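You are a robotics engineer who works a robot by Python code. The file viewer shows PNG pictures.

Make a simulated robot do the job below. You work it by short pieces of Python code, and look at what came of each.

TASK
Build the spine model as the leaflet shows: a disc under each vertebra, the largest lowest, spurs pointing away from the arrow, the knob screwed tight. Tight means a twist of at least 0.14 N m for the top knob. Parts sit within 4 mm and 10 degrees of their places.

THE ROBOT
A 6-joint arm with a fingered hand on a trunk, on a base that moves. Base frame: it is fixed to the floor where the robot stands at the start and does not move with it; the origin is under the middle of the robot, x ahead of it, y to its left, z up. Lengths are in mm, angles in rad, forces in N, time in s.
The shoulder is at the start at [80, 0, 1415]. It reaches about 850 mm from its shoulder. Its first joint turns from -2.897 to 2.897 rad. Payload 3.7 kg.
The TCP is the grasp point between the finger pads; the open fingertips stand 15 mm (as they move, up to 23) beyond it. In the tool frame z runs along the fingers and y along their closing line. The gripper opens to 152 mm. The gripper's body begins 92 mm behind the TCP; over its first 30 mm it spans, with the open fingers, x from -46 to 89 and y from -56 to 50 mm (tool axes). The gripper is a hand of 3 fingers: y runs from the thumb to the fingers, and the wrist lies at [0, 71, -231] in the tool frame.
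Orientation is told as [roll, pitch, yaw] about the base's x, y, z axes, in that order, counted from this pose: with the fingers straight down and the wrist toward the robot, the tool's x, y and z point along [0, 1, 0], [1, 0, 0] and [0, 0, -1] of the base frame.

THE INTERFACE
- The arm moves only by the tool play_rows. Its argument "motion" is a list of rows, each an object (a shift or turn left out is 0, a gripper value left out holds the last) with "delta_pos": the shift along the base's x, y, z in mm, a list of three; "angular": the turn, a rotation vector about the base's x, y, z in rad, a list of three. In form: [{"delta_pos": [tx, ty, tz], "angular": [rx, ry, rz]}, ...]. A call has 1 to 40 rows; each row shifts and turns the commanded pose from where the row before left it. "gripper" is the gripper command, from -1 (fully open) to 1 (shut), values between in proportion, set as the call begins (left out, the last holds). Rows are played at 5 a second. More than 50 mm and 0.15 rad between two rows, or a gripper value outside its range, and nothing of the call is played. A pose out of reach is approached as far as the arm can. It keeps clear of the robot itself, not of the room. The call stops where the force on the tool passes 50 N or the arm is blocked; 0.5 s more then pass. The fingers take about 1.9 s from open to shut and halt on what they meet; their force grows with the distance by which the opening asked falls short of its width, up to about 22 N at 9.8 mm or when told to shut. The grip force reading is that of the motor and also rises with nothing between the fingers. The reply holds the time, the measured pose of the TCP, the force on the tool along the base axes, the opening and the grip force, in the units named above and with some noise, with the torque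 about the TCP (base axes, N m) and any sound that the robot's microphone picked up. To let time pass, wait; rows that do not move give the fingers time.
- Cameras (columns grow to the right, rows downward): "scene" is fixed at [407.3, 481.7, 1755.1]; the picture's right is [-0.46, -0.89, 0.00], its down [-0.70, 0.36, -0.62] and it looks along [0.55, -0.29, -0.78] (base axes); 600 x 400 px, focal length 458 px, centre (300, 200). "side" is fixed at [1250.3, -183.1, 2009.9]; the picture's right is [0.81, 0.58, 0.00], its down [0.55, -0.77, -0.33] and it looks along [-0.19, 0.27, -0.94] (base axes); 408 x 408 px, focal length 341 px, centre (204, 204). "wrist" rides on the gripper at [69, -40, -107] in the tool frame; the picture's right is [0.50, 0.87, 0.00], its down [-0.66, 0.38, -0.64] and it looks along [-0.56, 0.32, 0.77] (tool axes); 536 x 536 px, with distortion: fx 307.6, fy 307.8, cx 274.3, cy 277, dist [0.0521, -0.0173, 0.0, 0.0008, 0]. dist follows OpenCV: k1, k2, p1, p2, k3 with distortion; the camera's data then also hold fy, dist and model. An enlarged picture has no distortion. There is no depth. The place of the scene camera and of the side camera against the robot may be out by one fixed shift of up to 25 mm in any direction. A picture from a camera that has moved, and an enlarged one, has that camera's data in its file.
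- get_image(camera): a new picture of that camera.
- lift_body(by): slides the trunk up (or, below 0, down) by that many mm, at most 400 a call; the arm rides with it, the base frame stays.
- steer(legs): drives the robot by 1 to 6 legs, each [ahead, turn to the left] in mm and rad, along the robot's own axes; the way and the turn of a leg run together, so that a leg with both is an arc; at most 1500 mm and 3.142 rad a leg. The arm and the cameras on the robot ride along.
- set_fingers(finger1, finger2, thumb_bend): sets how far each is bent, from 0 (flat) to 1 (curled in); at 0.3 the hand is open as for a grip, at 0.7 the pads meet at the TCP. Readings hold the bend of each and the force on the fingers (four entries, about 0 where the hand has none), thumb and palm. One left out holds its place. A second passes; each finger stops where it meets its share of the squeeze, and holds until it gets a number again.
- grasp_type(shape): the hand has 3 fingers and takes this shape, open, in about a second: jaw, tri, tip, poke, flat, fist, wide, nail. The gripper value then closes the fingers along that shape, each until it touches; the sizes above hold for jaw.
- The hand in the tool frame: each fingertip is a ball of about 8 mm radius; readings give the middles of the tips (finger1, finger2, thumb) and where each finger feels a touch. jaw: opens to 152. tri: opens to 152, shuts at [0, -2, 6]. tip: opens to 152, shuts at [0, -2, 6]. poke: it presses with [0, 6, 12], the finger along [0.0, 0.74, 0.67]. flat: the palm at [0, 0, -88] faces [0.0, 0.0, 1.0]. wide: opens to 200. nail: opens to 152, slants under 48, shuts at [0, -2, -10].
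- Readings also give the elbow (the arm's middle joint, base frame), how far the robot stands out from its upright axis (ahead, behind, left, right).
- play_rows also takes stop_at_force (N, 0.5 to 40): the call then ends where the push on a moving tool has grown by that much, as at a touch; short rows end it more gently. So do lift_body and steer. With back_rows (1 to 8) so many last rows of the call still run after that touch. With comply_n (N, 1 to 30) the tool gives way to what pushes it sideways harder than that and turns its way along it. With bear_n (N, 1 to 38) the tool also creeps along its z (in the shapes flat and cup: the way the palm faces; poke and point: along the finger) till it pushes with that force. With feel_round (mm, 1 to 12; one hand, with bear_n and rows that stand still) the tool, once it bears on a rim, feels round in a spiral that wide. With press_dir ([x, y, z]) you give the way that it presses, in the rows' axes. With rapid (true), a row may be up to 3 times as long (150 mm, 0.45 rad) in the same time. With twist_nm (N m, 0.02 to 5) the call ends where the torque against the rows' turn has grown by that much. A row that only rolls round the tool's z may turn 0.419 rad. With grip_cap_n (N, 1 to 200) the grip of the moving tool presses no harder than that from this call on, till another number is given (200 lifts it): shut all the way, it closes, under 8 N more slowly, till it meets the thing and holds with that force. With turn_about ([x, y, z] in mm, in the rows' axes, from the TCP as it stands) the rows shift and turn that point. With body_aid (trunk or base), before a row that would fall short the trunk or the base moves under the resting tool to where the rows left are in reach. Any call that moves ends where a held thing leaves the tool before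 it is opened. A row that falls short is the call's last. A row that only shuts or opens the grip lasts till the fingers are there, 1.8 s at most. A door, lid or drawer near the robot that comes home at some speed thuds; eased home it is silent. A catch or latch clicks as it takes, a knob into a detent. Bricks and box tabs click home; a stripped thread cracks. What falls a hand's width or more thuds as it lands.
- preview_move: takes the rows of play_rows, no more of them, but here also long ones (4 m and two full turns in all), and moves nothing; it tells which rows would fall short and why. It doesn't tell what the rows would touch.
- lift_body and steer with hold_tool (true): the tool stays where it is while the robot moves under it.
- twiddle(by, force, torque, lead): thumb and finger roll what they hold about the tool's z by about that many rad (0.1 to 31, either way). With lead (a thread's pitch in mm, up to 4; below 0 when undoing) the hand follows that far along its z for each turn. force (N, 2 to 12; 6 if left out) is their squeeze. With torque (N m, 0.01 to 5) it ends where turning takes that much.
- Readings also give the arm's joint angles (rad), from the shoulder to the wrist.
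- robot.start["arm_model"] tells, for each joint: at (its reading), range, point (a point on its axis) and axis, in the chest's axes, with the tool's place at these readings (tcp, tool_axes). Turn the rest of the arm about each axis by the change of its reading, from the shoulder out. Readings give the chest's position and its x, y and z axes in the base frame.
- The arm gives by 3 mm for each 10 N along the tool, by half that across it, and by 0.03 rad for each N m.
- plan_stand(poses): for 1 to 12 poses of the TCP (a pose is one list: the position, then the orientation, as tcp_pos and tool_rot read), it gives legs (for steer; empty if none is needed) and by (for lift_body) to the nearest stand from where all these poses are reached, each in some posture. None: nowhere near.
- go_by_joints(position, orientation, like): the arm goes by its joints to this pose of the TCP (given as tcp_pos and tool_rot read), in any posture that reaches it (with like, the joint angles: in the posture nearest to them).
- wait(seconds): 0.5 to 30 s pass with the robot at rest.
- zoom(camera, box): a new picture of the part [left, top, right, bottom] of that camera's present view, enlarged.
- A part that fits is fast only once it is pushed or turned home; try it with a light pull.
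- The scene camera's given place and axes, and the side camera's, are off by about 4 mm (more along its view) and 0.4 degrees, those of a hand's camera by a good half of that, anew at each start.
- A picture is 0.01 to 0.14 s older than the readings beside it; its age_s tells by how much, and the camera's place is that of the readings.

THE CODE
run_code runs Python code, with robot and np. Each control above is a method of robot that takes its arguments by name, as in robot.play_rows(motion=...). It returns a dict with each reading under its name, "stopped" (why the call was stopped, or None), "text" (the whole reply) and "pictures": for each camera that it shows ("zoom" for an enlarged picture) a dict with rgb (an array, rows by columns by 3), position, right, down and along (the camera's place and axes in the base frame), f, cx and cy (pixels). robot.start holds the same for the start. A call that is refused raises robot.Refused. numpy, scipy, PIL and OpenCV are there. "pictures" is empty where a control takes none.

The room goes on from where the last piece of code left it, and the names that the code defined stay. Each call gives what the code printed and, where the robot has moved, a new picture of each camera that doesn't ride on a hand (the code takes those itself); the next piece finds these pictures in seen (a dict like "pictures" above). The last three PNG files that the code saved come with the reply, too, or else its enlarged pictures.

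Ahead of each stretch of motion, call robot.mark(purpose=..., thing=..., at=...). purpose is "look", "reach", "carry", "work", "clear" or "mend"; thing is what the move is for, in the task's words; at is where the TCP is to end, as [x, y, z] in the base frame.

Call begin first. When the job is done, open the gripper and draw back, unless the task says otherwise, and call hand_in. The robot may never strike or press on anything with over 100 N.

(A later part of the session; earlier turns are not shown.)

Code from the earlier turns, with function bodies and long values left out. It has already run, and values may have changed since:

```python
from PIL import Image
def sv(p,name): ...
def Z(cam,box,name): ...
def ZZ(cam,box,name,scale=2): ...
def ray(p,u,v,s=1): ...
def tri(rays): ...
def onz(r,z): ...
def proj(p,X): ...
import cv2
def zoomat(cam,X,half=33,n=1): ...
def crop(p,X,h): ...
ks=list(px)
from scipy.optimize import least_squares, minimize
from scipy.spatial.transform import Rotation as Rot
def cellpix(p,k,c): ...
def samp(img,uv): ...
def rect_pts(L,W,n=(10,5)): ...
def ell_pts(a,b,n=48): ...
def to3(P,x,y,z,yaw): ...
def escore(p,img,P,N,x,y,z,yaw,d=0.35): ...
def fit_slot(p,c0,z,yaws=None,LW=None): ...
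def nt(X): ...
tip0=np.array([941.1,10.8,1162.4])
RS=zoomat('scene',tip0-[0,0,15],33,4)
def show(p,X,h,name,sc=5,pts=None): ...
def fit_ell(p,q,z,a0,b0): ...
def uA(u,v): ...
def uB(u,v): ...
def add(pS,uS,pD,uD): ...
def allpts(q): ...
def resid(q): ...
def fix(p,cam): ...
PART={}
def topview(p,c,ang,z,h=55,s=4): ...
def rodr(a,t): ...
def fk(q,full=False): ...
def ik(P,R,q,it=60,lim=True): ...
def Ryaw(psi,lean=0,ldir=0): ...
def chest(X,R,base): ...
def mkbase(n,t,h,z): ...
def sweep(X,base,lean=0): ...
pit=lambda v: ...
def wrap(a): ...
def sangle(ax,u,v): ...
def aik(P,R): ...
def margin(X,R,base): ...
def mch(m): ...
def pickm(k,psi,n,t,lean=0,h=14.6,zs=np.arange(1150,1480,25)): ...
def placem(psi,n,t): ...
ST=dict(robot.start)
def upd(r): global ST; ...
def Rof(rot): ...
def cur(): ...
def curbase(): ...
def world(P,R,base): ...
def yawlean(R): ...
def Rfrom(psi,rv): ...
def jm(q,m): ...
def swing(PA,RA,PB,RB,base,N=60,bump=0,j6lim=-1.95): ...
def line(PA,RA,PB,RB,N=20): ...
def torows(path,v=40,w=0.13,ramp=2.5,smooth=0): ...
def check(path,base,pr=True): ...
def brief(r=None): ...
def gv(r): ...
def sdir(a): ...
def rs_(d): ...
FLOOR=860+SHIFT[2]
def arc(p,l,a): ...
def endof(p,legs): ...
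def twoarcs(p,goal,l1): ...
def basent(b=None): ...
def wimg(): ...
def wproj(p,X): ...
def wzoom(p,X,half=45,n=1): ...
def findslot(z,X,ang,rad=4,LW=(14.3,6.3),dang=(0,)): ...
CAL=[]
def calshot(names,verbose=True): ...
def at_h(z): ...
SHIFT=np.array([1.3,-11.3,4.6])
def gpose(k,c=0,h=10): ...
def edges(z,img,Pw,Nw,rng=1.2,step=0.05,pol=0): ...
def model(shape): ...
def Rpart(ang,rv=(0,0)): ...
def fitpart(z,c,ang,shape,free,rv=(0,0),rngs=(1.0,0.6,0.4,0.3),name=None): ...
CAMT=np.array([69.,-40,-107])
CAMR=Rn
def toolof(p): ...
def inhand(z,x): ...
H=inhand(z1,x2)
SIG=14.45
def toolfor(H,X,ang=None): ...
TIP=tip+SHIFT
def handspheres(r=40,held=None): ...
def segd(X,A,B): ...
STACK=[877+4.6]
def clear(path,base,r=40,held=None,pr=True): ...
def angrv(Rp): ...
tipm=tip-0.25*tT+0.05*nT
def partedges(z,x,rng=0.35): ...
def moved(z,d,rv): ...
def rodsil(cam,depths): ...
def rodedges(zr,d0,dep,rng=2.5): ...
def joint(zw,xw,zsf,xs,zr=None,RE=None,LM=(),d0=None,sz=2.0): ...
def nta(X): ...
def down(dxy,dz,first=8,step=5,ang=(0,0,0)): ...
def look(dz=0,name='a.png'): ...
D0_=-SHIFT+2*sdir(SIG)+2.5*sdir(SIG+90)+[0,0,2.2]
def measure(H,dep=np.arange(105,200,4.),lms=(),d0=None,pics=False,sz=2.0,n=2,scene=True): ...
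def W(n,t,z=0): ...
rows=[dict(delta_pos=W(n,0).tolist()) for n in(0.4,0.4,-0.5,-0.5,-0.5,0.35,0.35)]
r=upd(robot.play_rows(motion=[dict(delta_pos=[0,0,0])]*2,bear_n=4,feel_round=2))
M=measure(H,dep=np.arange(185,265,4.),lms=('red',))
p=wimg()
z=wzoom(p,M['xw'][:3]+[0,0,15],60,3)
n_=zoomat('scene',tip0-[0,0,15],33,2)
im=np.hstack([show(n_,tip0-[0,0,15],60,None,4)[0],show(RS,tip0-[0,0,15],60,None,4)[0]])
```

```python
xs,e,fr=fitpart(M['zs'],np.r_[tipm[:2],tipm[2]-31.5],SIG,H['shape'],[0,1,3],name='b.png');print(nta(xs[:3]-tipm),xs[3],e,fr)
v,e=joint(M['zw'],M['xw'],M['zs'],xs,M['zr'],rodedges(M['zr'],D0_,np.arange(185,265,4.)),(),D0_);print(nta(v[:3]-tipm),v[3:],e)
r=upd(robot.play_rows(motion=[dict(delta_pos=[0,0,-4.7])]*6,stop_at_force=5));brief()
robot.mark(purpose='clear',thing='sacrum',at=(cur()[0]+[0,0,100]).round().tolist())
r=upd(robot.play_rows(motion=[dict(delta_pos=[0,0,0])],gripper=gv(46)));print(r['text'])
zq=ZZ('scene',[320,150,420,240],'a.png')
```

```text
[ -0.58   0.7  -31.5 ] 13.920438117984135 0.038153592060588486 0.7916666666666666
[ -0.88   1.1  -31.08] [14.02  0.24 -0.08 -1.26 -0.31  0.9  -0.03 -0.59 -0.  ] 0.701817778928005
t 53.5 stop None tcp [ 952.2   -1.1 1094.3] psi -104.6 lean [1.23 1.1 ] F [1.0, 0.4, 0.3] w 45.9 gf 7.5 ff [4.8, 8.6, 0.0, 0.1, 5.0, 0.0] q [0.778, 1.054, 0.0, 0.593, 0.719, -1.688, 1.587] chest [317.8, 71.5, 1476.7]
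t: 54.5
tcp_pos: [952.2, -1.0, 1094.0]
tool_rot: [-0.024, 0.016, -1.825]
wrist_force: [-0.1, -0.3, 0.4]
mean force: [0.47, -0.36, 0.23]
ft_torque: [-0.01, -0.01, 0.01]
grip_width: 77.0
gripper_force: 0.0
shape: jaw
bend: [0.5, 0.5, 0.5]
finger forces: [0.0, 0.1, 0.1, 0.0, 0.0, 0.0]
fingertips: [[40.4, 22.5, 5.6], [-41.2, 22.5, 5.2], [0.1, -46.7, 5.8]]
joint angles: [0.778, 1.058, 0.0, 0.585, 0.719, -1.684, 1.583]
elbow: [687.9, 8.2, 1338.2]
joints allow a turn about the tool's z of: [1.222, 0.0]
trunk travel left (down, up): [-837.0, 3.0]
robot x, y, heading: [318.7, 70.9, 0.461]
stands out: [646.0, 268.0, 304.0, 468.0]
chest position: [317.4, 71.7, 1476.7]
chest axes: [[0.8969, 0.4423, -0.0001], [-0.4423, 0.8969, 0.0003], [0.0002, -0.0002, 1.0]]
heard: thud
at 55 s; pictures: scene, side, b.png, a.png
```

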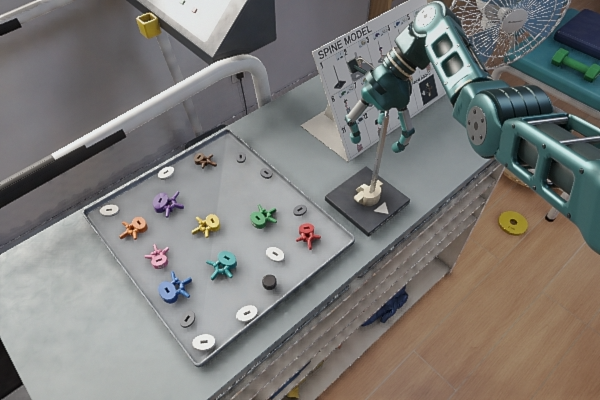

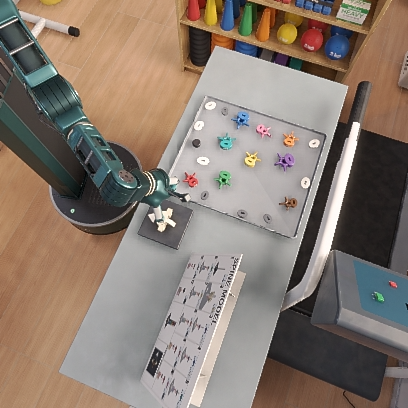

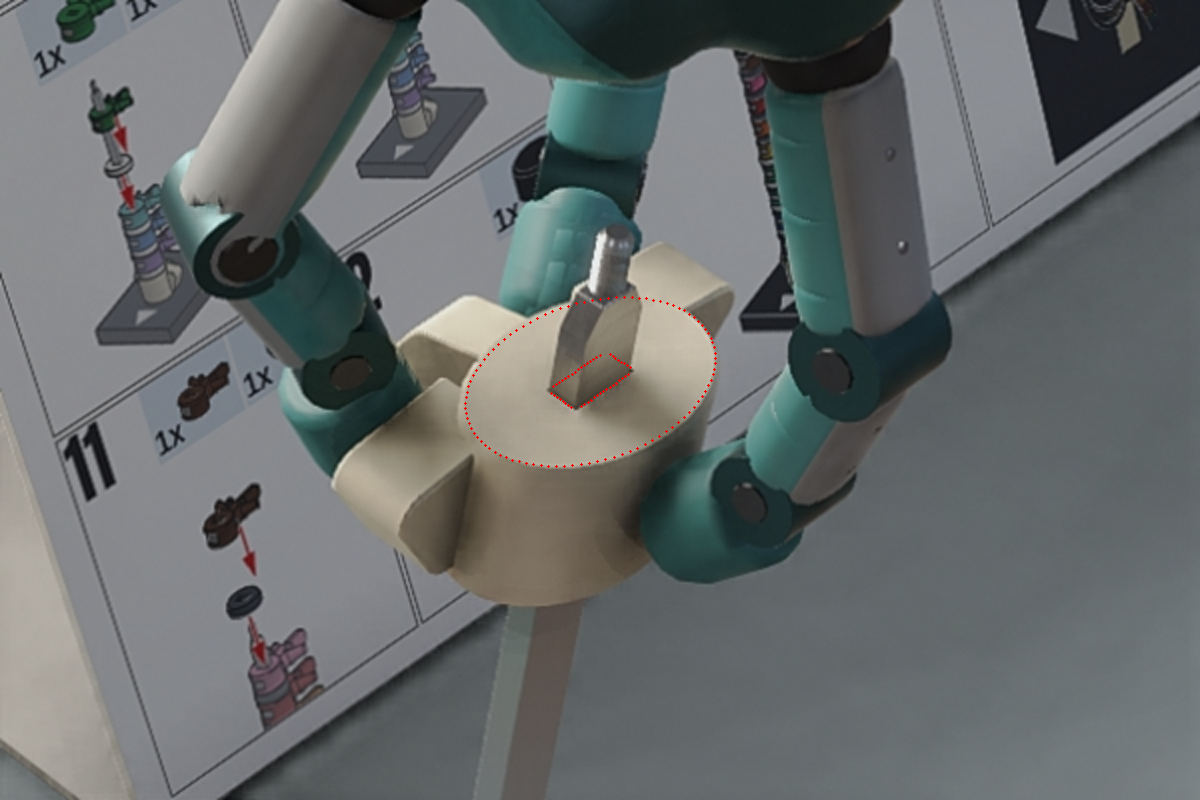

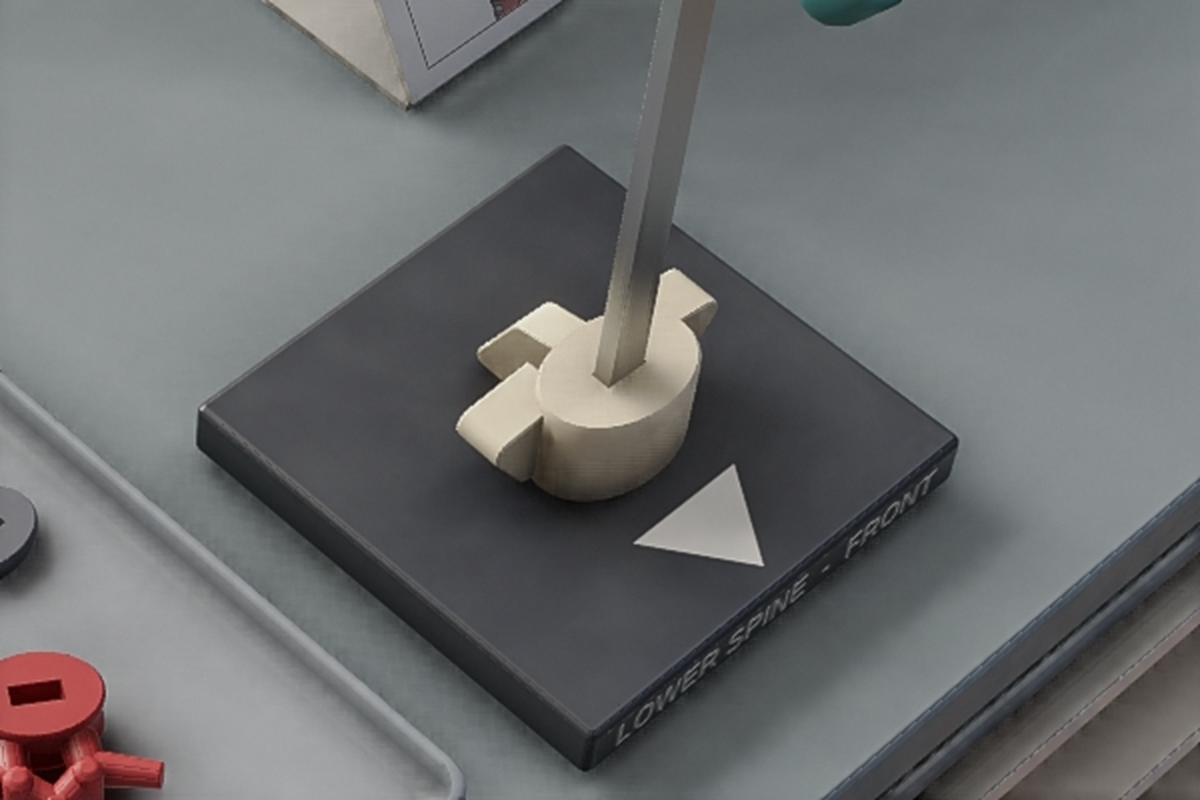

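```python
STACK[0]=877.3+4.6+32;DONE=['sac']
HGT={'sac':32.3,'purple':21,'blue':20.3,'teal':19.6,'green':18.9,'yellow':18.3,'orange':17.5,'red':16.9,'pink':16.1,'brown':15.5,'knob':19.5}
for k in ks:
    if k[0] in 'WD':HGT[k]=8.
def elld(p,a,b):
    t=np.linspace(0,2*np.pi,720);return np.hypot(a*np.cos(t)-p[0],b*np.sin(t)-p[1]).min()
def centre(k,psi,ang=None,rb=8):
    """offset of the hand's middle from the part's middle so that three tips touch together, and their radius"""
    ang=PART[k]['ang'] if ang is None else ang
    a,b=PART[k]['ab']+(0.8 if k[0] in 'WD' else 0.3);Rp=Rpart(ang)[:2,:2]
    ds=[Rp.T@sdir(psi+o)[:2] for o in(60,-60,180)]
    s=least_squares(lambda v:[elld(v[:2]+v[2]*d,a,b)-rb for d in ds],[0,0,(a+b)/2+rb],diff_step=None,x_scale=1,jac='3-point',method='lm' if False else 'trf')
    return np.r_[Rp@s.x[:2],0],s.x[2]
def besttrunk(X,R,base,want=0.2,hov=35):
    best=(-9,0)
    for z in np.arange(1476,1120,-10):
        bb=(base[0],base[1],base[2],z);m=min(margin(X,R,bb)[0],margin(X+[0,0,hov],R,bb)[0])
        if m>=want:return m,z
        if m>best[0]:best=(m,z)
    return best
def placemargin(psi,base,h=8,off=np.zeros(3),R=None):
    bb=(base[0],base[1],base[2],1477);R=Ryaw(psi) if R is None else R
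    r=[margin(TIP+off+[0,0,z],R,bb) for z in(h/2+6+16,-20,-55)]
    return min(m for m,_ in r),r[0][1]
def scan(k,base,psis=range(60,330,10)):
    c=PART[k]['c']+SHIFT
    for psi in psis:
        X=np.r_[c[:2],FLOOR+14];m,z=besttrunk(X,Ryaw(psi),base)
        if m<0.03:continue
        q=margin(X,Ryaw(psi),(*base[:3],z))[1];s='%s psi %d pick %.2f z %d %s |'%(k,psi,m,z,'AB'[int(q[6]>0)])
        for o in(0,180):
            pp=(psi-PART[k]['ang']+SIG+o)%360;m2,q2=placemargin(pp,base)
            if m2>0:s+=' place %.0f %.2f %s'%(pp,m2,'AB'[int(q2[6]>0)])
        print(s)
print(basent());scan('W3',curbase());print(centre('W3',290))
```

```text
[325.22 -10.62  26.25]
W3 psi 90 pick 0.05 z 1276 A |
W3 psi 100 pick 0.12 z 1286 A |
W3 psi 110 pick 0.20 z 1296 A | place 187 0.13 B
W3 psi 120 pick 0.20 z 1336 A | place 197 0.28 B
W3 psi 130 pick 0.23 z 1356 A | place 207 0.33 B
W3 psi 140 pick 0.20 z 1386 A | place 217 0.28 B
W3 psi 150 pick 0.25 z 1396 A | place 227 0.23 B
W3 psi 160 pick 0.22 z 1416 A | place 237 0.17 B
W3 psi 170 pick 0.23 z 1426 A | place 247 0.11 B
W3 psi 180 pick 0.22 z 1436 A | place 257 0.04 B place 77 0.02 A
W3 psi 190 pick 0.06 z 1466 A | place 87 0.08 A
W3 psi 210 pick 0.19 z 1436 B | place 107 0.21 A
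W3 psi 220 pick 0.25 z 1426 B | place 117 0.26 A
W3 psi 230 pick 0.25 z 1416 B | place 127 0.31 A
W3 psi 240 pick 0.23 z 1406 B | place 137 0.33 A
W3 psi 250 pick 0.24 z 1386 B | place 147 0.19 A
W3 psi 260 pick 0.24 z 1366 B | place 157 0.04 A
W3 psi 270 pick 0.21 z 1346 B |
W3 psi 280 pick 0.21 z 1316 B |
W3 psi 290 pick 0.16 z 1296 B | place 187 0.13 B
W3 psi 300 pick 0.08 z 1286 B | place 197 0.28 B
(array([-0.29, -2.88,  0.  ]), np.float64(26.745838138449695))
at 55 s; pictures: none, as the robot has not moved
```

```python
def chain(*paths):
    out=list(paths[0])
    for p in paths[1:]:out+=list(p[1:])
    return out
def play(path,gr=None,v=40,w=0.14,smooth=0,ramp=2.5,**kw):
    rows=torows(path,v=v,w=w,smooth=smooth,ramp=ramp)
    for rw in rows: assert np.linalg.norm(rw['delta_pos'])<50 and np.linalg.norm(rw['angular'])<0.15
    if len(rows)<=40:
        pv=robot.preview_move(motion=rows)['text'];assert 'every row is in reach' in pv,pv
    if gr is not None:kw['gripper']=gr
    for i in range(0,len(rows),40):
        r=upd(robot.play_rows(motion=rows[i:i+40],**kw))
        if r['stopped']:break
    brief();return r
def leave(PB,RB,base,bump=0,up=32):
    """straight up off the rod, then the swing"""
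    P,R=cur();P1=np.r_[P[:2],max(P[2],TIP[2]+up)]
    p1=line(P,R,P1,R,12);p2=swing(P1,R,PB,RB,base,N=90,bump=bump)
    return p1,p2
k='W3';psi=292;off,rg=centre(k,psi)
Xg=(PART[k]['c']+SHIFT+off)*[1,1,0]+[0,0,FLOOR+14];b=curbase();m,zt=besttrunk(Xg,Ryaw(psi),b,0.16);print(m,zt,rg)
PB=Xg+[0,0,35+b[3]-zt]
p1,p2=leave(PB,Ryaw(psi),b,bump=25);m=check(chain(p1,p2),b);cl=clear(p2,b,rg+8)
assert m>0.02 and cl['rod']>8
robot.mark(purpose='reach',thing='white disc',at=Xg.round().tolist())
play(chain(p1,p2),gr=gv(rg+8),smooth=1)
upd(robot.lift_body(by=float(zt-curbase()[3])));brief()
p=wimg();sv(p,'w.png');calshot(['W3','red','green','teal'])
```

```text
0.14350258700833024 1296 26.754129161761867
margin min 0.073 end 0.149, max joint step 0.04, max lean 1.7, zmin 1094 q end [ 0.29  0.96  0.81  0.71 -1.86  1.53]
{'rod': 22, 'leaf': 228, 'rail': 379, 'floor': 215, 'stack': 254}
t 57.5 stop None tcp [ 917.4  270.1 1095. ] psi -68.4 lean [-0.05 -0.02] F [-0.4, -0.1, -0.2] w 53.3 gf 0.0 ff [0.1, 0.0, 0.0, 0.0, 0.0, 0.1] q [0.286, 0.949, 0.0, 0.829, 0.714, -1.859, 1.548] chest [317.9, 71.7, 1476.0]
t 60.1 stop None tcp [917.8 268.6 916.1] psi -68.4 lean [ 0.1  -0.09] F [0.3, 0.0, 0.6] w 53.3 gf 0.1 ff [0.0, 0.1, 0.0, 0.0, 0.0, 0.0] q [0.288, 0.951, 0.0, 0.829, 0.716, -1.861, 1.548] chest [317.3, 72.2, 1296.9]
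W3 [-1.67 -3.9   0.  ] -0.1 27.4
red [-1.55 -4.03  0.  ] 0.2 22.9
green [-1.57 -3.89  0.  ] 0.3 28.7
at 60 s; pictures: scene, side, w.png
```

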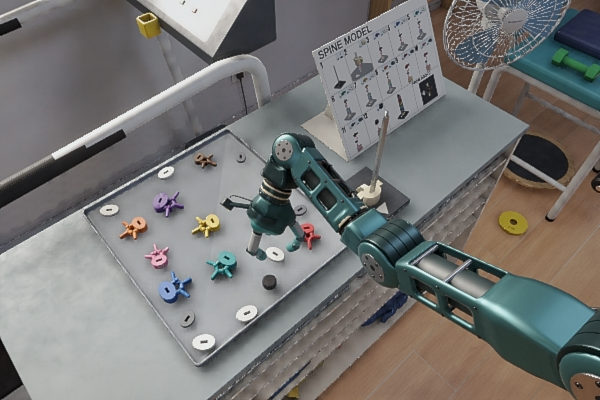

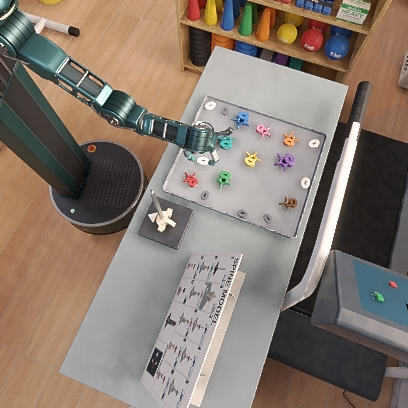

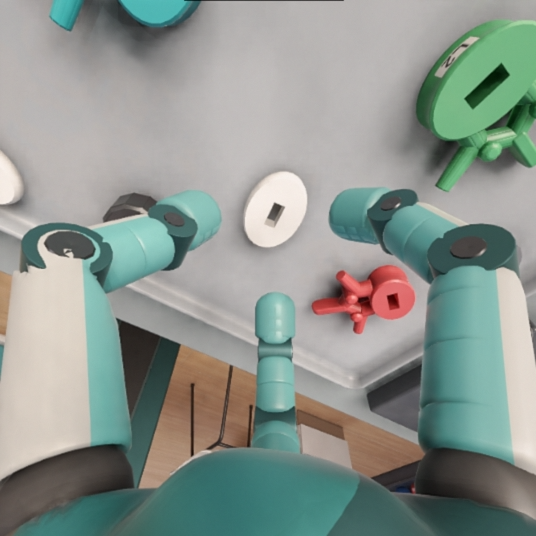

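```python
MAP0={k:PART[k]['c'].copy() for k in ks};C0=np.array([1000,300,870.])
def bundle(verbose=True):
    n=len(CAL)
    def f(v,parts=False):
        Rm=Rot.from_rotvec(np.radians(v[3:6])).as_matrix();Rh=Rot.from_rotvec(np.radians(v[9:12])).as_matrix();out=[]
        for i,s in enumerate(CAL):
            e=v[12+6*i:18+6*i];Rt=s['Rc']@CAMR.T
            pos=s['pos']+Rt@v[6:9]+e[:3];Rc=Rot.from_rotvec(np.radians(e[3:])).as_matrix()@s['Rc']@Rh
            for k,uv,sc in s['obs']:
                if sc<18:continue
                d=Rc.T@(Rm@(s.get('map',MAP0)[k]-C0)+C0+v[:3]-pos);out.append((d[:2]/d[2]-uv)*d[2]/0.2)
            out+=[e[:3]/0.8,e[3:]/0.1]
        out+=[(v[:3]-SHIFT)/10,v[3:6]/0.3,v[6:9]/2,v[9:12]/0.25]
        return np.concatenate(out)
    s=least_squares(f,np.r_[SHIFT,np.zeros(9+6*n)],loss='soft_l1')
    C=np.linalg.inv(s.jac.T@s.jac)
    if verbose:print('shift',s.x[:3],'rot',s.x[3:6],'eye',s.x[6:9],s.x[9:12],'\nsd',np.sqrt(np.diag(C))[:12],'rms',np.sqrt(np.mean(s.fun**2)))
    return s.x
BV=bundle();print(BV[12:].reshape(-1,6))
```

```text
shift [  0.53 -13.67   4.04] rot [0.02 0.14 0.01] eye [ 1.24 -0.83 -0.02] [ 0.03 -0.05 -0.07] 
sd [0.53 0.54 2.04 0.12 0.14 0.2  0.69 0.65 1.96 0.12 0.17 0.17] rms 0.2554486560258554
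[[ 0.16 -0.25 -0.32 -0.01  0.   -0.06]
 [-0.    0.15  0.18  0.   -0.01  0.02]
 [-0.22  0.02  0.6   0.    0.    0.04]
 [ 0.07  0.08 -0.4   0.01 -0.   -0.01]]
at 60 s; pictures: none, as the robot has not moved
```

```python
def m2b(X): return Rot.from_rotvec(np.radians(BV[3:6])).as_matrix()@(np.array(X)-C0)+C0+BV[:3]
def corr(p):
    o=dict(p);Rc=np.c_[p['right'],p['down'],p['along']];U,_,Vt=np.linalg.svd(Rc@CAMR.T);Rt=U@Vt
    o['tool']=(np.array(p['position'])-Rt@CAMT,Rt);o['nom']=(np.array(p['position']),Rc)
    R2=Rc@Rot.from_rotvec(np.radians(BV[9:12])).as_matrix()
    o['position']=np.array(p['position'])+Rt@BV[6:9];o['right'],o['down'],o['along']=R2.T
    return o
def toolof(p): return p['tool']
def wimg(): return corr(robot.get_image(camera='wrist')['pictures']['wrist'])
def wzoom(p,X,half=45,n=1):
    u,v=wproj(p,X);u=int(np.clip(round(u),half,536-half));v=int(np.clip(round(v),half,536-half))
    zs=[robot.zoom(camera='wrist',box=[u-half,v-half,u+half,v+half])['pictures']['zoom'] for i in range(n)]
    z=corr(zs[0]);z['rgb']=np.mean([q['rgb'] for q in zs],0).astype(np.float32);return z
def calshot(names,verbose=True):
    p=wimg();out=[]
    for k in names:
        X=m2b(PART[k]['c']);uv=wproj(p,X)
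        if not(15<uv[0]<521 and 15<uv[1]<521):continue
        z=wzoom(p,X);c,a,s=findslot(z,X,PART[k]['ang'],rad=3)
        Rc=np.c_[z['right'],z['down'],z['along']];d=Rc.T@(c-z['position'])
        if verbose:print(k,c-X,round(a-PART[k]['ang'],1),round(s,1))
        out.append((k,d[:2]/d[2],s))
    CAL.append(dict(pos=p['nom'][0],Rc=p['nom'][1],obs=out,map={k:PART[k]['c'].copy() for k in names}))
TIP=m2b(tipm);SHIFT=TIP-tipm;D0_=-SHIFT;print(TIP,SHIFT)
def see(k,name=None,rad=3,dang=(0,)):
    """the part as it lies, from the wrist camera"""
    p=wimg();X=m2b(PART[k]['c']);z=wzoom(p,X,62,2);c,a,s=findslot(z,X,PART[k]['ang'],rad=rad,dang=dang)
    x,e,fr=fitpart(z,c,a,[*PART[k]['ab'],14.35,6.35],[0,1,3,6,7,8,9],rngs=(0.9,0.6,0.4,0.3),name=name)
    print(k,'seen',x[:3]-X,'ang %.1f'%(x[3]-PART[k]['ang']),'shape',x[6:],'score %.0f fit %.2f'%(s,fr));return x,p
x,p=see('W3','a.png')
P,R=toolof(p);print(P,cur()[0])
Xg=np.r_[(x[:3]+off)[:2],x[2]-8+14];dP=Xg-P;print(dP)
rows=down(dP,-dP[2]+4,first=16,step=5,ang=Rot.from_matrix(Ryaw(psi)@R.T).as_rotvec())
r=upd(robot.play_rows(motion=rows,stop_at_force=2.5));brief()
p=wimg();sv(p,'w.png');x1,p=see('W3');print(toolof(p)[0]-Xg,ST.get('touch'),ST['fingertips'])
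```

```text
[ 942.1    -3.73 1162.37] [  1.27 -13.76   4.1 ]
W3 seen [-0.36 -0.33  0.  ] ang -0.1 shape [21.92 15.42 14.61  6.57] score 28 fit 0.94
[917.92 268.26 918.05] [917.8 268.6 916.1]
[ -1.73  -4.43 -39.74]
t 62.5 stop stopped in row 8: the force on the tool changed by as much as was asked; the commanded pose now lies on the row's line, as far along as the tool got tcp [916.4 263.8 881.4] psi -68.0 lean [-0.01 -0.13] F [0.3, 0.5, 0.3] w 53.4 gf 0.1 ff [0.0, 0.6, 0.0, 0.0, 0.0, 0.0] q [0.293, 0.939, 0.0, 0.721, 0.695, -1.777, 1.456] chest [317.3, 72.1, 1296.9]
W3 seen [-0.59 -0.36  0.  ] ang -0.1 shape [21.96 15.44 14.65  6.61] score 27 fit 0.98
[0.02 0.32 4.22] [None, [-30.6, 16.2, 15.4], None] [[30.0, 18.2, 6.0], [-30.0, 17.0, 5.8], [-0.7, -34.5, 6.0]]
at 62 s; pictures: scene, side, a.png, w.png
```

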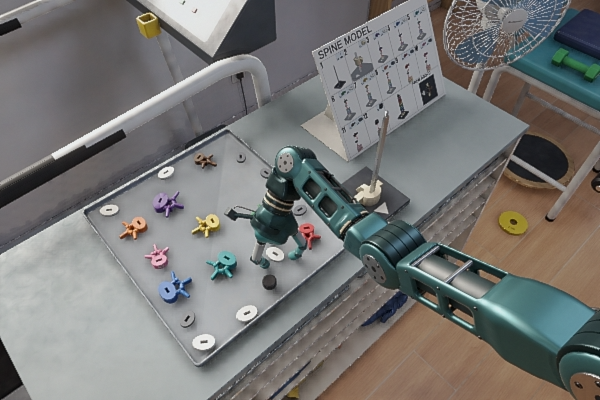

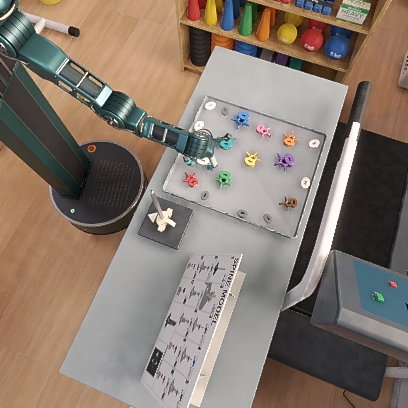

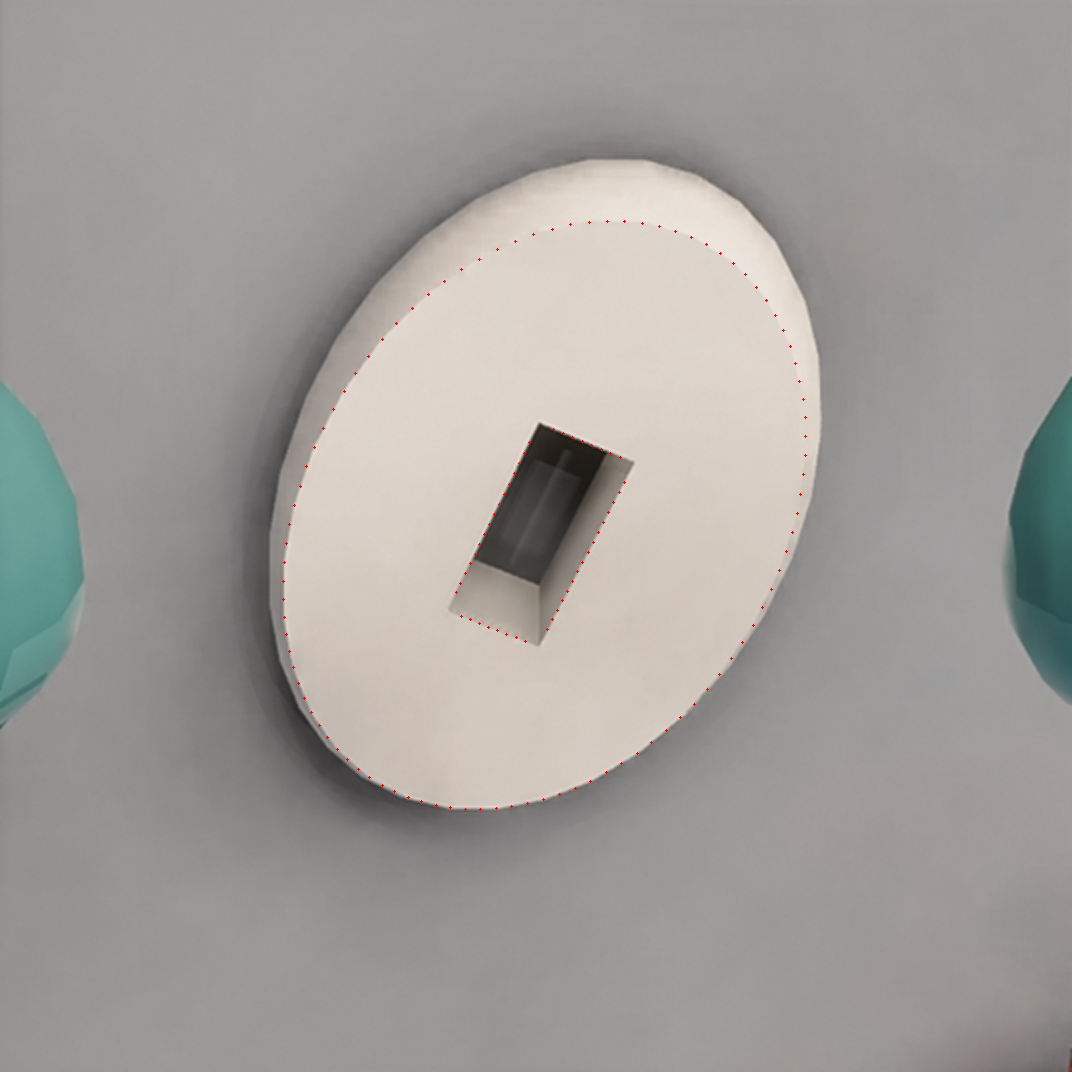

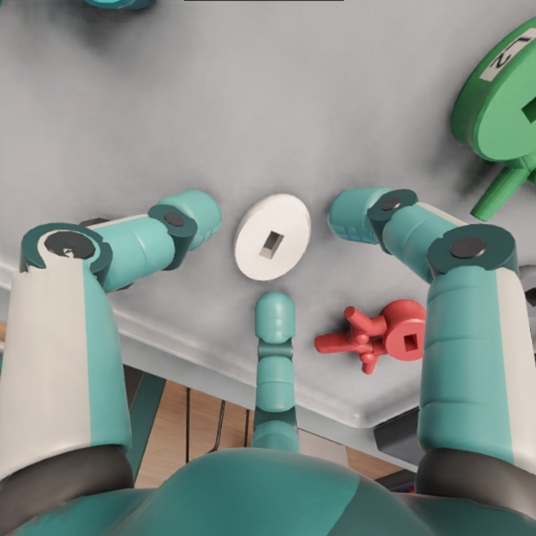

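```python
z=wzoom(p,x1[:3],62,2);zpre=z;xpre=x1
r=upd(robot.play_rows(motion=[dict(delta_pos=[0,0,0])],gripper=gv(12),grip_cap_n=6,bear_n=2));print(r['text'])
p=wimg();z=wzoom(p,x1[:3],75,2)
x2,e,fr=fitpart(z,x1[:3],x1[3],x1[6:],[0,1,2,3,4,5],rngs=(2,1.5,1,.6,.4,.3),name='a.png');print(x2[:3]-x1[:3],x2[3]-x1[3],x2[4:6],e,fr);print(inhand(z,x2)['c'],inhand(zpre,x1)['c'])
```

```text
t: 63.6
tcp_pos: [916.5, 263.8, 881.8]
tool_rot: [0.003, 0.001, -1.186]
wrist_force: [0.2, 0.1, 0.6]
ft_torque: [-0.02, -0.01, 0.0]
grip_width: 32.3
gripper_force: 5.9
shape: jaw
bend: [0.62, 0.62, 0.61]
finger forces: [4.2, 4.2, 0.1, 0.0, 5.3, 0.1]
fingertips: [[19.8, 12.0, 5.7], [-20.7, 12.4, 6.1], [-0.6, -25.0, 5.4]]
touch: [[17.4, 7.1, 9.2], [-17.3, 7.3, 8.0], [0.6, -18.9, 9.3]]
joint angles: [0.293, 0.939, 0.0, 0.721, 0.696, -1.778, 1.456]
elbow: [681.4, 157.2, 1126.0]
joints allow a turn about the tool's z of: [1.396, -0.175]
trunk travel left (down, up): [-657.0, 183.0]
robot x, y, heading: [318.7, 70.9, 0.459]
stands out: [719.0, 268.0, 304.0, 304.0]
chest position: [317.2, 72.1, 1296.9]
chest axes: [[0.8969, 0.4423, 0.0002], [-0.4423, 0.8969, 0.0001], [-0.0001, -0.0001, 1.0]]
[-0.36  0.41  0.38] 2.436305506727898 [ 0.18 -0.16] 0.016464172842251164 0.9166666666666666
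[ 0.21 -2.9  10.22] [ 0.56 -2.4  10.21]
at 64 s; pictures: scene, side, a.png
```

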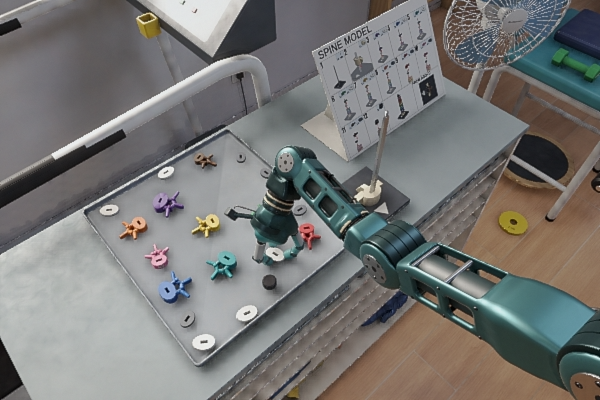

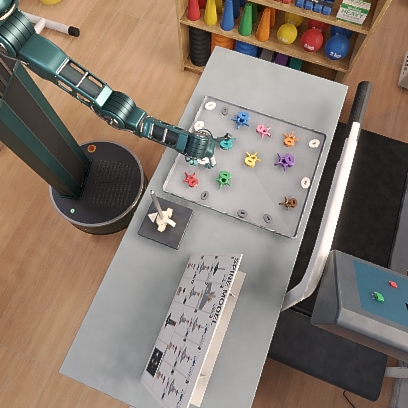

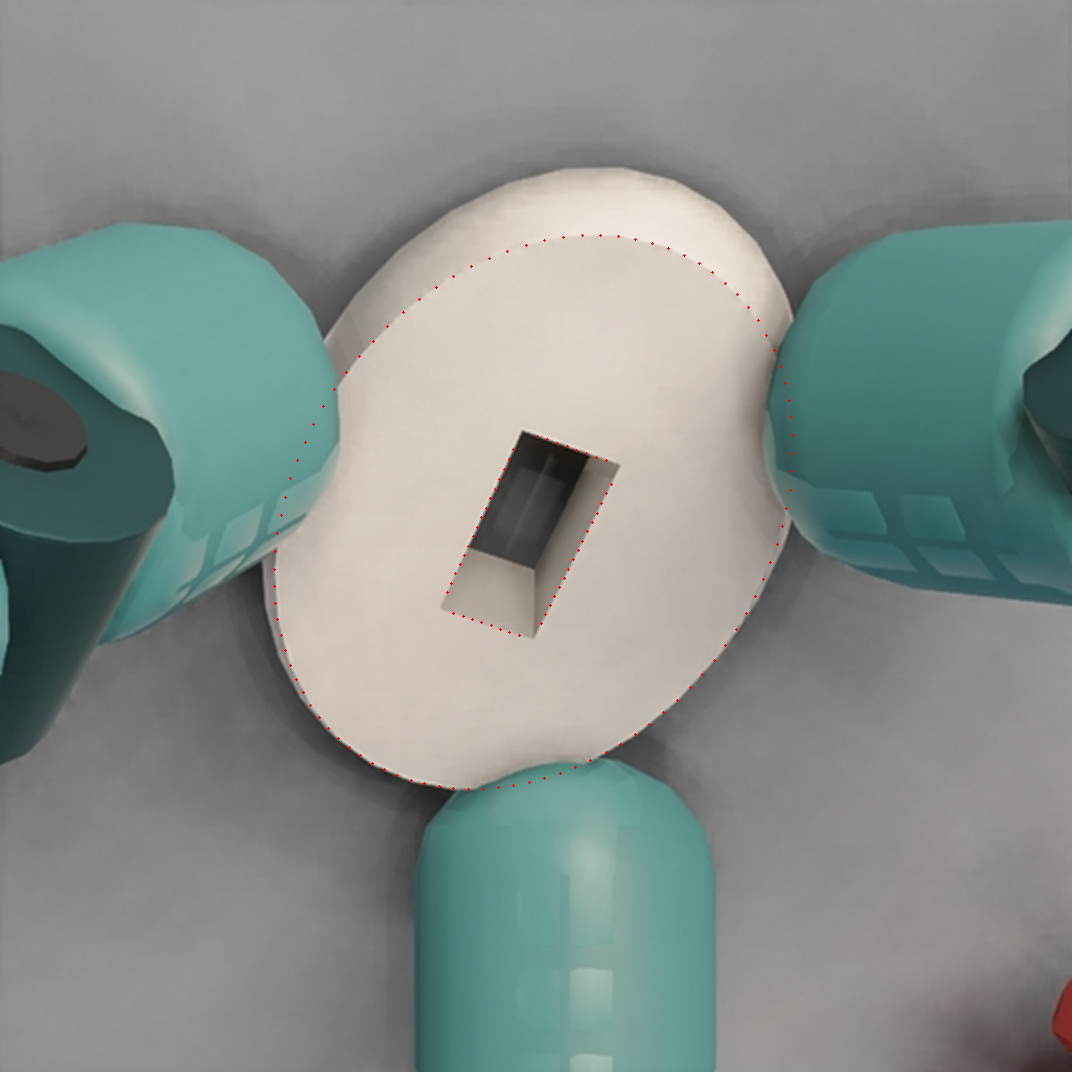

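```python
print([onz(ray(z,*uv,2),x2[2]) for uv in[(535,638)]],)
for h in(6,7,8):print(h,onz(ray(z,535,568,2),x2[2]-h))
H=inhand(z,x2);H['h']=7.
robot.mark(purpose='carry',thing='white disc',at=(TIP-[0,0,60]).round().tolist())
r=upd(robot.play_rows(motion=[dict(delta_pos=[0,0,v]) for v in(3,6,8,8)]));print(r['text'])
def recheck(H,name=None):
    p=wimg();P,R=toolof(p);cw=P+R@H['c'];a,rv=angrv(R@H['R'])
    zw=wzoom(p,cw,75,2);xw,e1,f1=fitpart(zw,cw,a,H['shape'],[0,1,2,3,4,5],rv=rv,rngs=(1.5,1.0,0.6,0.4,0.3),name=name)
    Hn=inhand(zw,xw);Hn['h']=H['h'];print('slip',Hn['c']-H['c'],np.degrees(Rot.from_matrix(Hn['R']@H['R'].T).as_rotvec()),'fit %.2f'%f1,'c',Hn['c']);return Hn,f1
Hn,_=recheck(H,'a.png')
```

```text
[array([910.92, 260.52, 872.69])]
6 [911.78 261.69 866.69]
7 [911.34 261.15 865.69]
8 [910.9  260.61 864.69]
t: 64.9
tcp_pos: [913.7, 264.2, 905.7]
tool_rot: [0.002, 0.001, -1.185]
wrist_force: [-0.4, -0.6, -0.5]
ft_torque: [-0.02, 0.01, 0.01]
grip_width: 28.9
gripper_force: 6.2
shape: jaw
bend: [0.66, 0.66, 0.62]
finger forces: [2.4, 2.5, 0.1, 0.1, 3.7, 0.0]
fingertips: [[16.3, 9.0, 5.6], [-15.4, 8.8, 3.3], [-0.1, -21.9, 5.1]]
touch: [[16.2, 4.8, 14.0], [-16.4, 3.5, 12.8], [1.6, -23.6, 14.1]]
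joint angles: [0.297, 0.934, 0.0, 0.822, 0.712, -1.854, 1.52]
elbow: [678.8, 155.0, 1119.8]
joints allow a turn about the tool's z of: [1.396, -0.349]
trunk travel left (down, up): [-657.0, 183.0]
robot x, y, heading: [318.7, 70.9, 0.459]
stands out: [719.0, 268.0, 304.0, 304.0]
chest position: [317.6, 72.3, 1296.9]
chest axes: [[0.8969, 0.4423, -0.0002], [-0.4423, 0.8969, 0.0], [0.0002, 0.0, 1.0]]
slip [0.01 0.69 0.47] [ 0.17  2.56 -1.63] fit 0.61 c [ 0.22 -2.21 10.7 ]
at 65 s; pictures: scene, side, a.png
```

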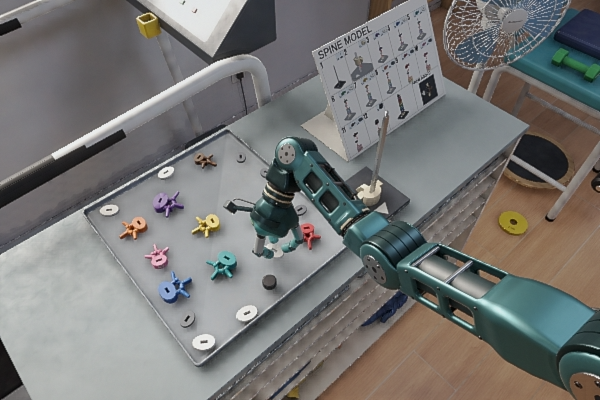

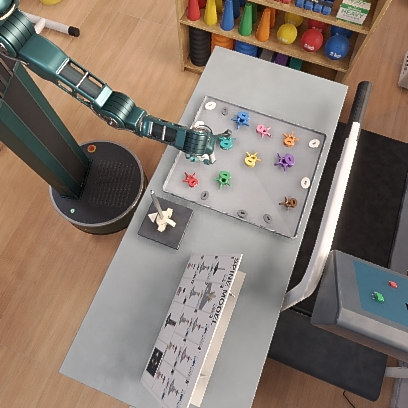

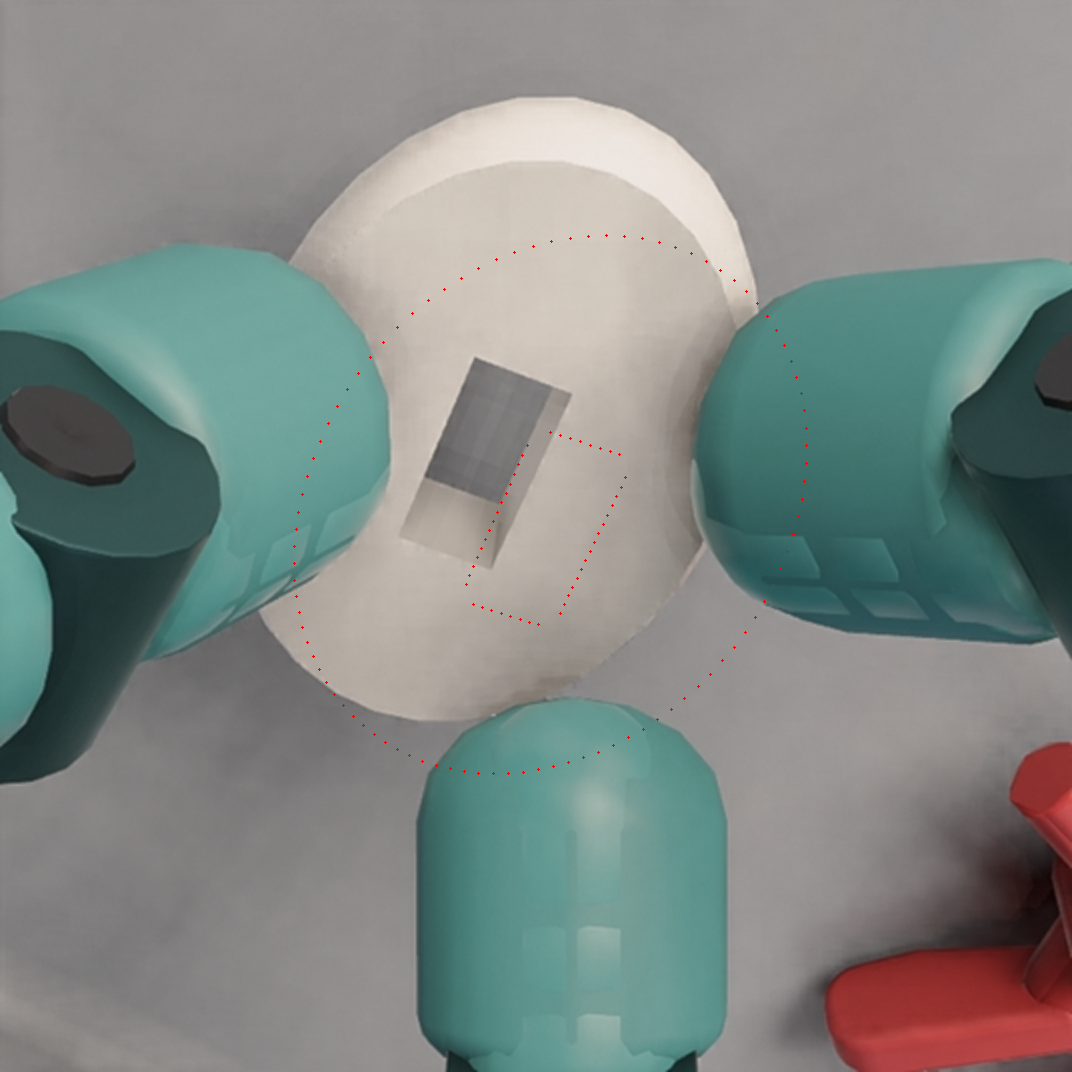

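```python
robot.mark(purpose='mend',thing='white disc',at=Xg.round().tolist())
r=upd(robot.play_rows(motion=[dict(delta_pos=[0,0,-v]) for v in(5,6,5,4,3)],stop_at_force=2));brief();print(ST.get('touch'),ST['fingertips'])
r=upd(robot.play_rows(motion=[dict(delta_pos=[0,0,0])],gripper=gv(36)));brief()
p=wimg();sv(p,'w.png')
```

```text
t 66.7 stop stopped in row 5: the force on the tool changed by as much as was asked; the commanded pose now lies on the row's line, as far along as the tool got tcp [915.5 263.7 884.3] psi -67.9 lean [ 0.12 -0.14] F [0.3, -0.1, 0.5] w 28.9 gf 5.8 ff [2.5, 2.5, 0.1, 0.1, 4.3, 0.0] q [0.295, 0.941, 0.0, 0.735, 0.698, -1.791, 1.466] chest [317.4, 72.2, 1296.9]
[[15.4, 4.0, 14.0], [-15.4, 4.4, 12.2], [2.2, -22.8, 14.4]] [[16.3, 9.0, 5.6], [-15.4, 8.8, 3.3], [-0.1, -21.9, 5.1]]
t 67.6 stop None tcp [915.4 263.8 884.1] psi -67.9 lean [ 0.12 -0.14] F [0.0, -0.2, 0.0] w 54.9 gf 0.1 ff [0.1, 0.0, 0.0, 0.0, 0.1, 0.0] q [0.295, 0.941, 0.0, 0.735, 0.698, -1.791, 1.466] chest [317.5, 72.2, 1296.9]
at 68 s; pictures: scene, side, w.png
```

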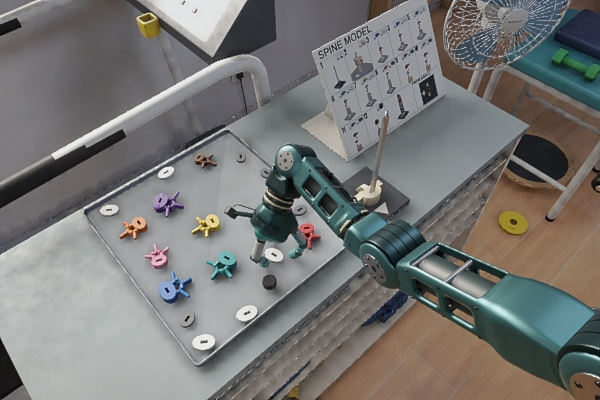

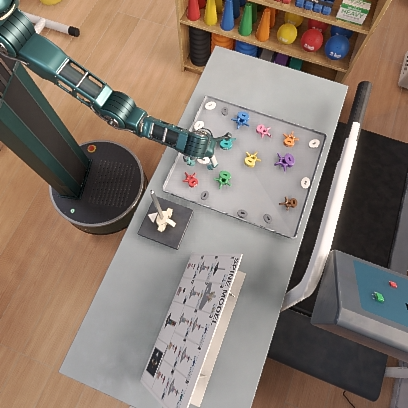

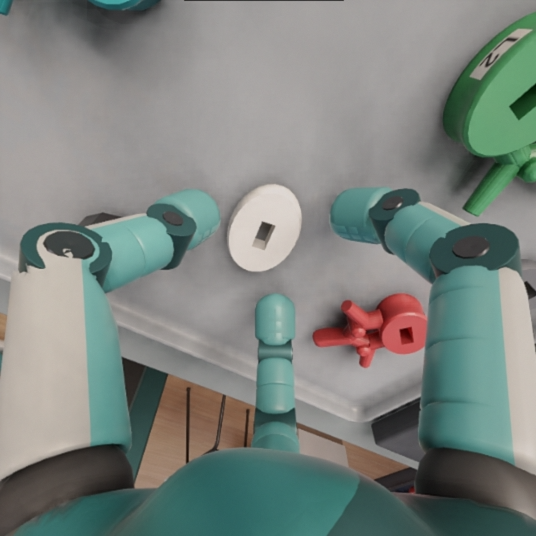

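```python
upd(robot.play_rows(motion=[dict(delta_pos=[0,0,v]) for v in(8,16,9)]));brief()
r=upd(robot.grasp_type(shape='nail'));print(r['text'])
r=upd(robot.play_rows(motion=[dict(delta_pos=[0,0,0])],gripper=1-2*48/152));print(r['text'])
p=wimg();sv(p,'w.png')
P,R=cur();z=zoomat('scene',P-SHIFT,33,2);show(z,P-SHIFT,190,'a.png',3);
```

```text
t 68.6 stop None tcp [914.6 264.1 918.7] psi -68.0 lean [ 0.01 -0.18] F [0.0, 0.1, -0.9] w 55.2 gf 0.1 ff [0.0, 0.1, 0.0, 0.0, 0.0, 0.0] q [0.293, 0.937, 0.0, 0.866, 0.721, -1.887, 1.552] chest [317.5, 72.2, 1296.9]
t: 69.5
tcp_pos: [914.5, 264.3, 918.4]
tool_rot: [0.003, 0.001, -1.186]
wrist_force: [0.1, 0.4, 0.6]
ft_torque: [0.0, 0.0, -0.01]
grip_width: 144.2
gripper_force: 0.1
shape: nail
bend: [0.3, 0.3, 0.32]
finger forces: [0.0, 0.1, 0.0, 0.1, 0.0, 0.1]
fingertips: [[74.4, 42.7, 6.0], [-72.3, 41.9, 6.7], [0.0, -83.2, 7.3]]
joint angles: [0.293, 0.937, 0.0, 0.864, 0.721, -1.885, 1.552]
elbow: [682.6, 154.3, 1123.3]
trunk travel left (down, up): [-657.0, 183.0]
robot x, y, heading: [318.7, 70.9, 0.459]
stands out: [719.0, 268.0, 304.0, 304.0]
chest position: [317.5, 72.2, 1296.9]
chest axes: [[0.8969, 0.4423, -0.0001], [-0.4423, 0.8969, 0.0], [0.0001, 0.0, 1.0]]
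t: 71.9
tcp_pos: [914.5, 264.3, 918.3]
tool_rot: [0.003, 0.001, -1.186]
wrist_force: [0.5, -0.4, 0.2]
mean force: [-0.05, -0.02, -0.01]
ft_torque: [0.01, 0.02, 0.0]
grip_width: 48.8
gripper_force: 0.1
shape: nail
bend: [0.62, 0.62, 0.48]
finger forces: [0.0, 0.0, 0.1, 0.0, 0.1, 0.0]
fingertips: [[27.3, 16.1, -9.9], [-26.7, 16.5, -10.1], [-0.4, -33.5, -8.1]]
joint angles: [0.293, 0.937, 0.0, 0.864, 0.721, -1.885, 1.552]
elbow: [682.6, 154.3, 1123.3]
joints allow a turn about the tool's z of: [1.396, -0.349]
trunk travel left (down, up): [-657.0, 183.0]
robot x, y, heading: [318.7, 70.9, 0.459]
stands out: [718.0, 268.0, 304.0, 304.0]
chest position: [317.5, 72.2, 1296.9]
chest axes: [[0.8969, 0.4423, -0.0001], [-0.4423, 0.8969, 0.0001], [0.0001, 0.0, 1.0]]
at 72 s; pictures: scene, side, w.png, a.png
```

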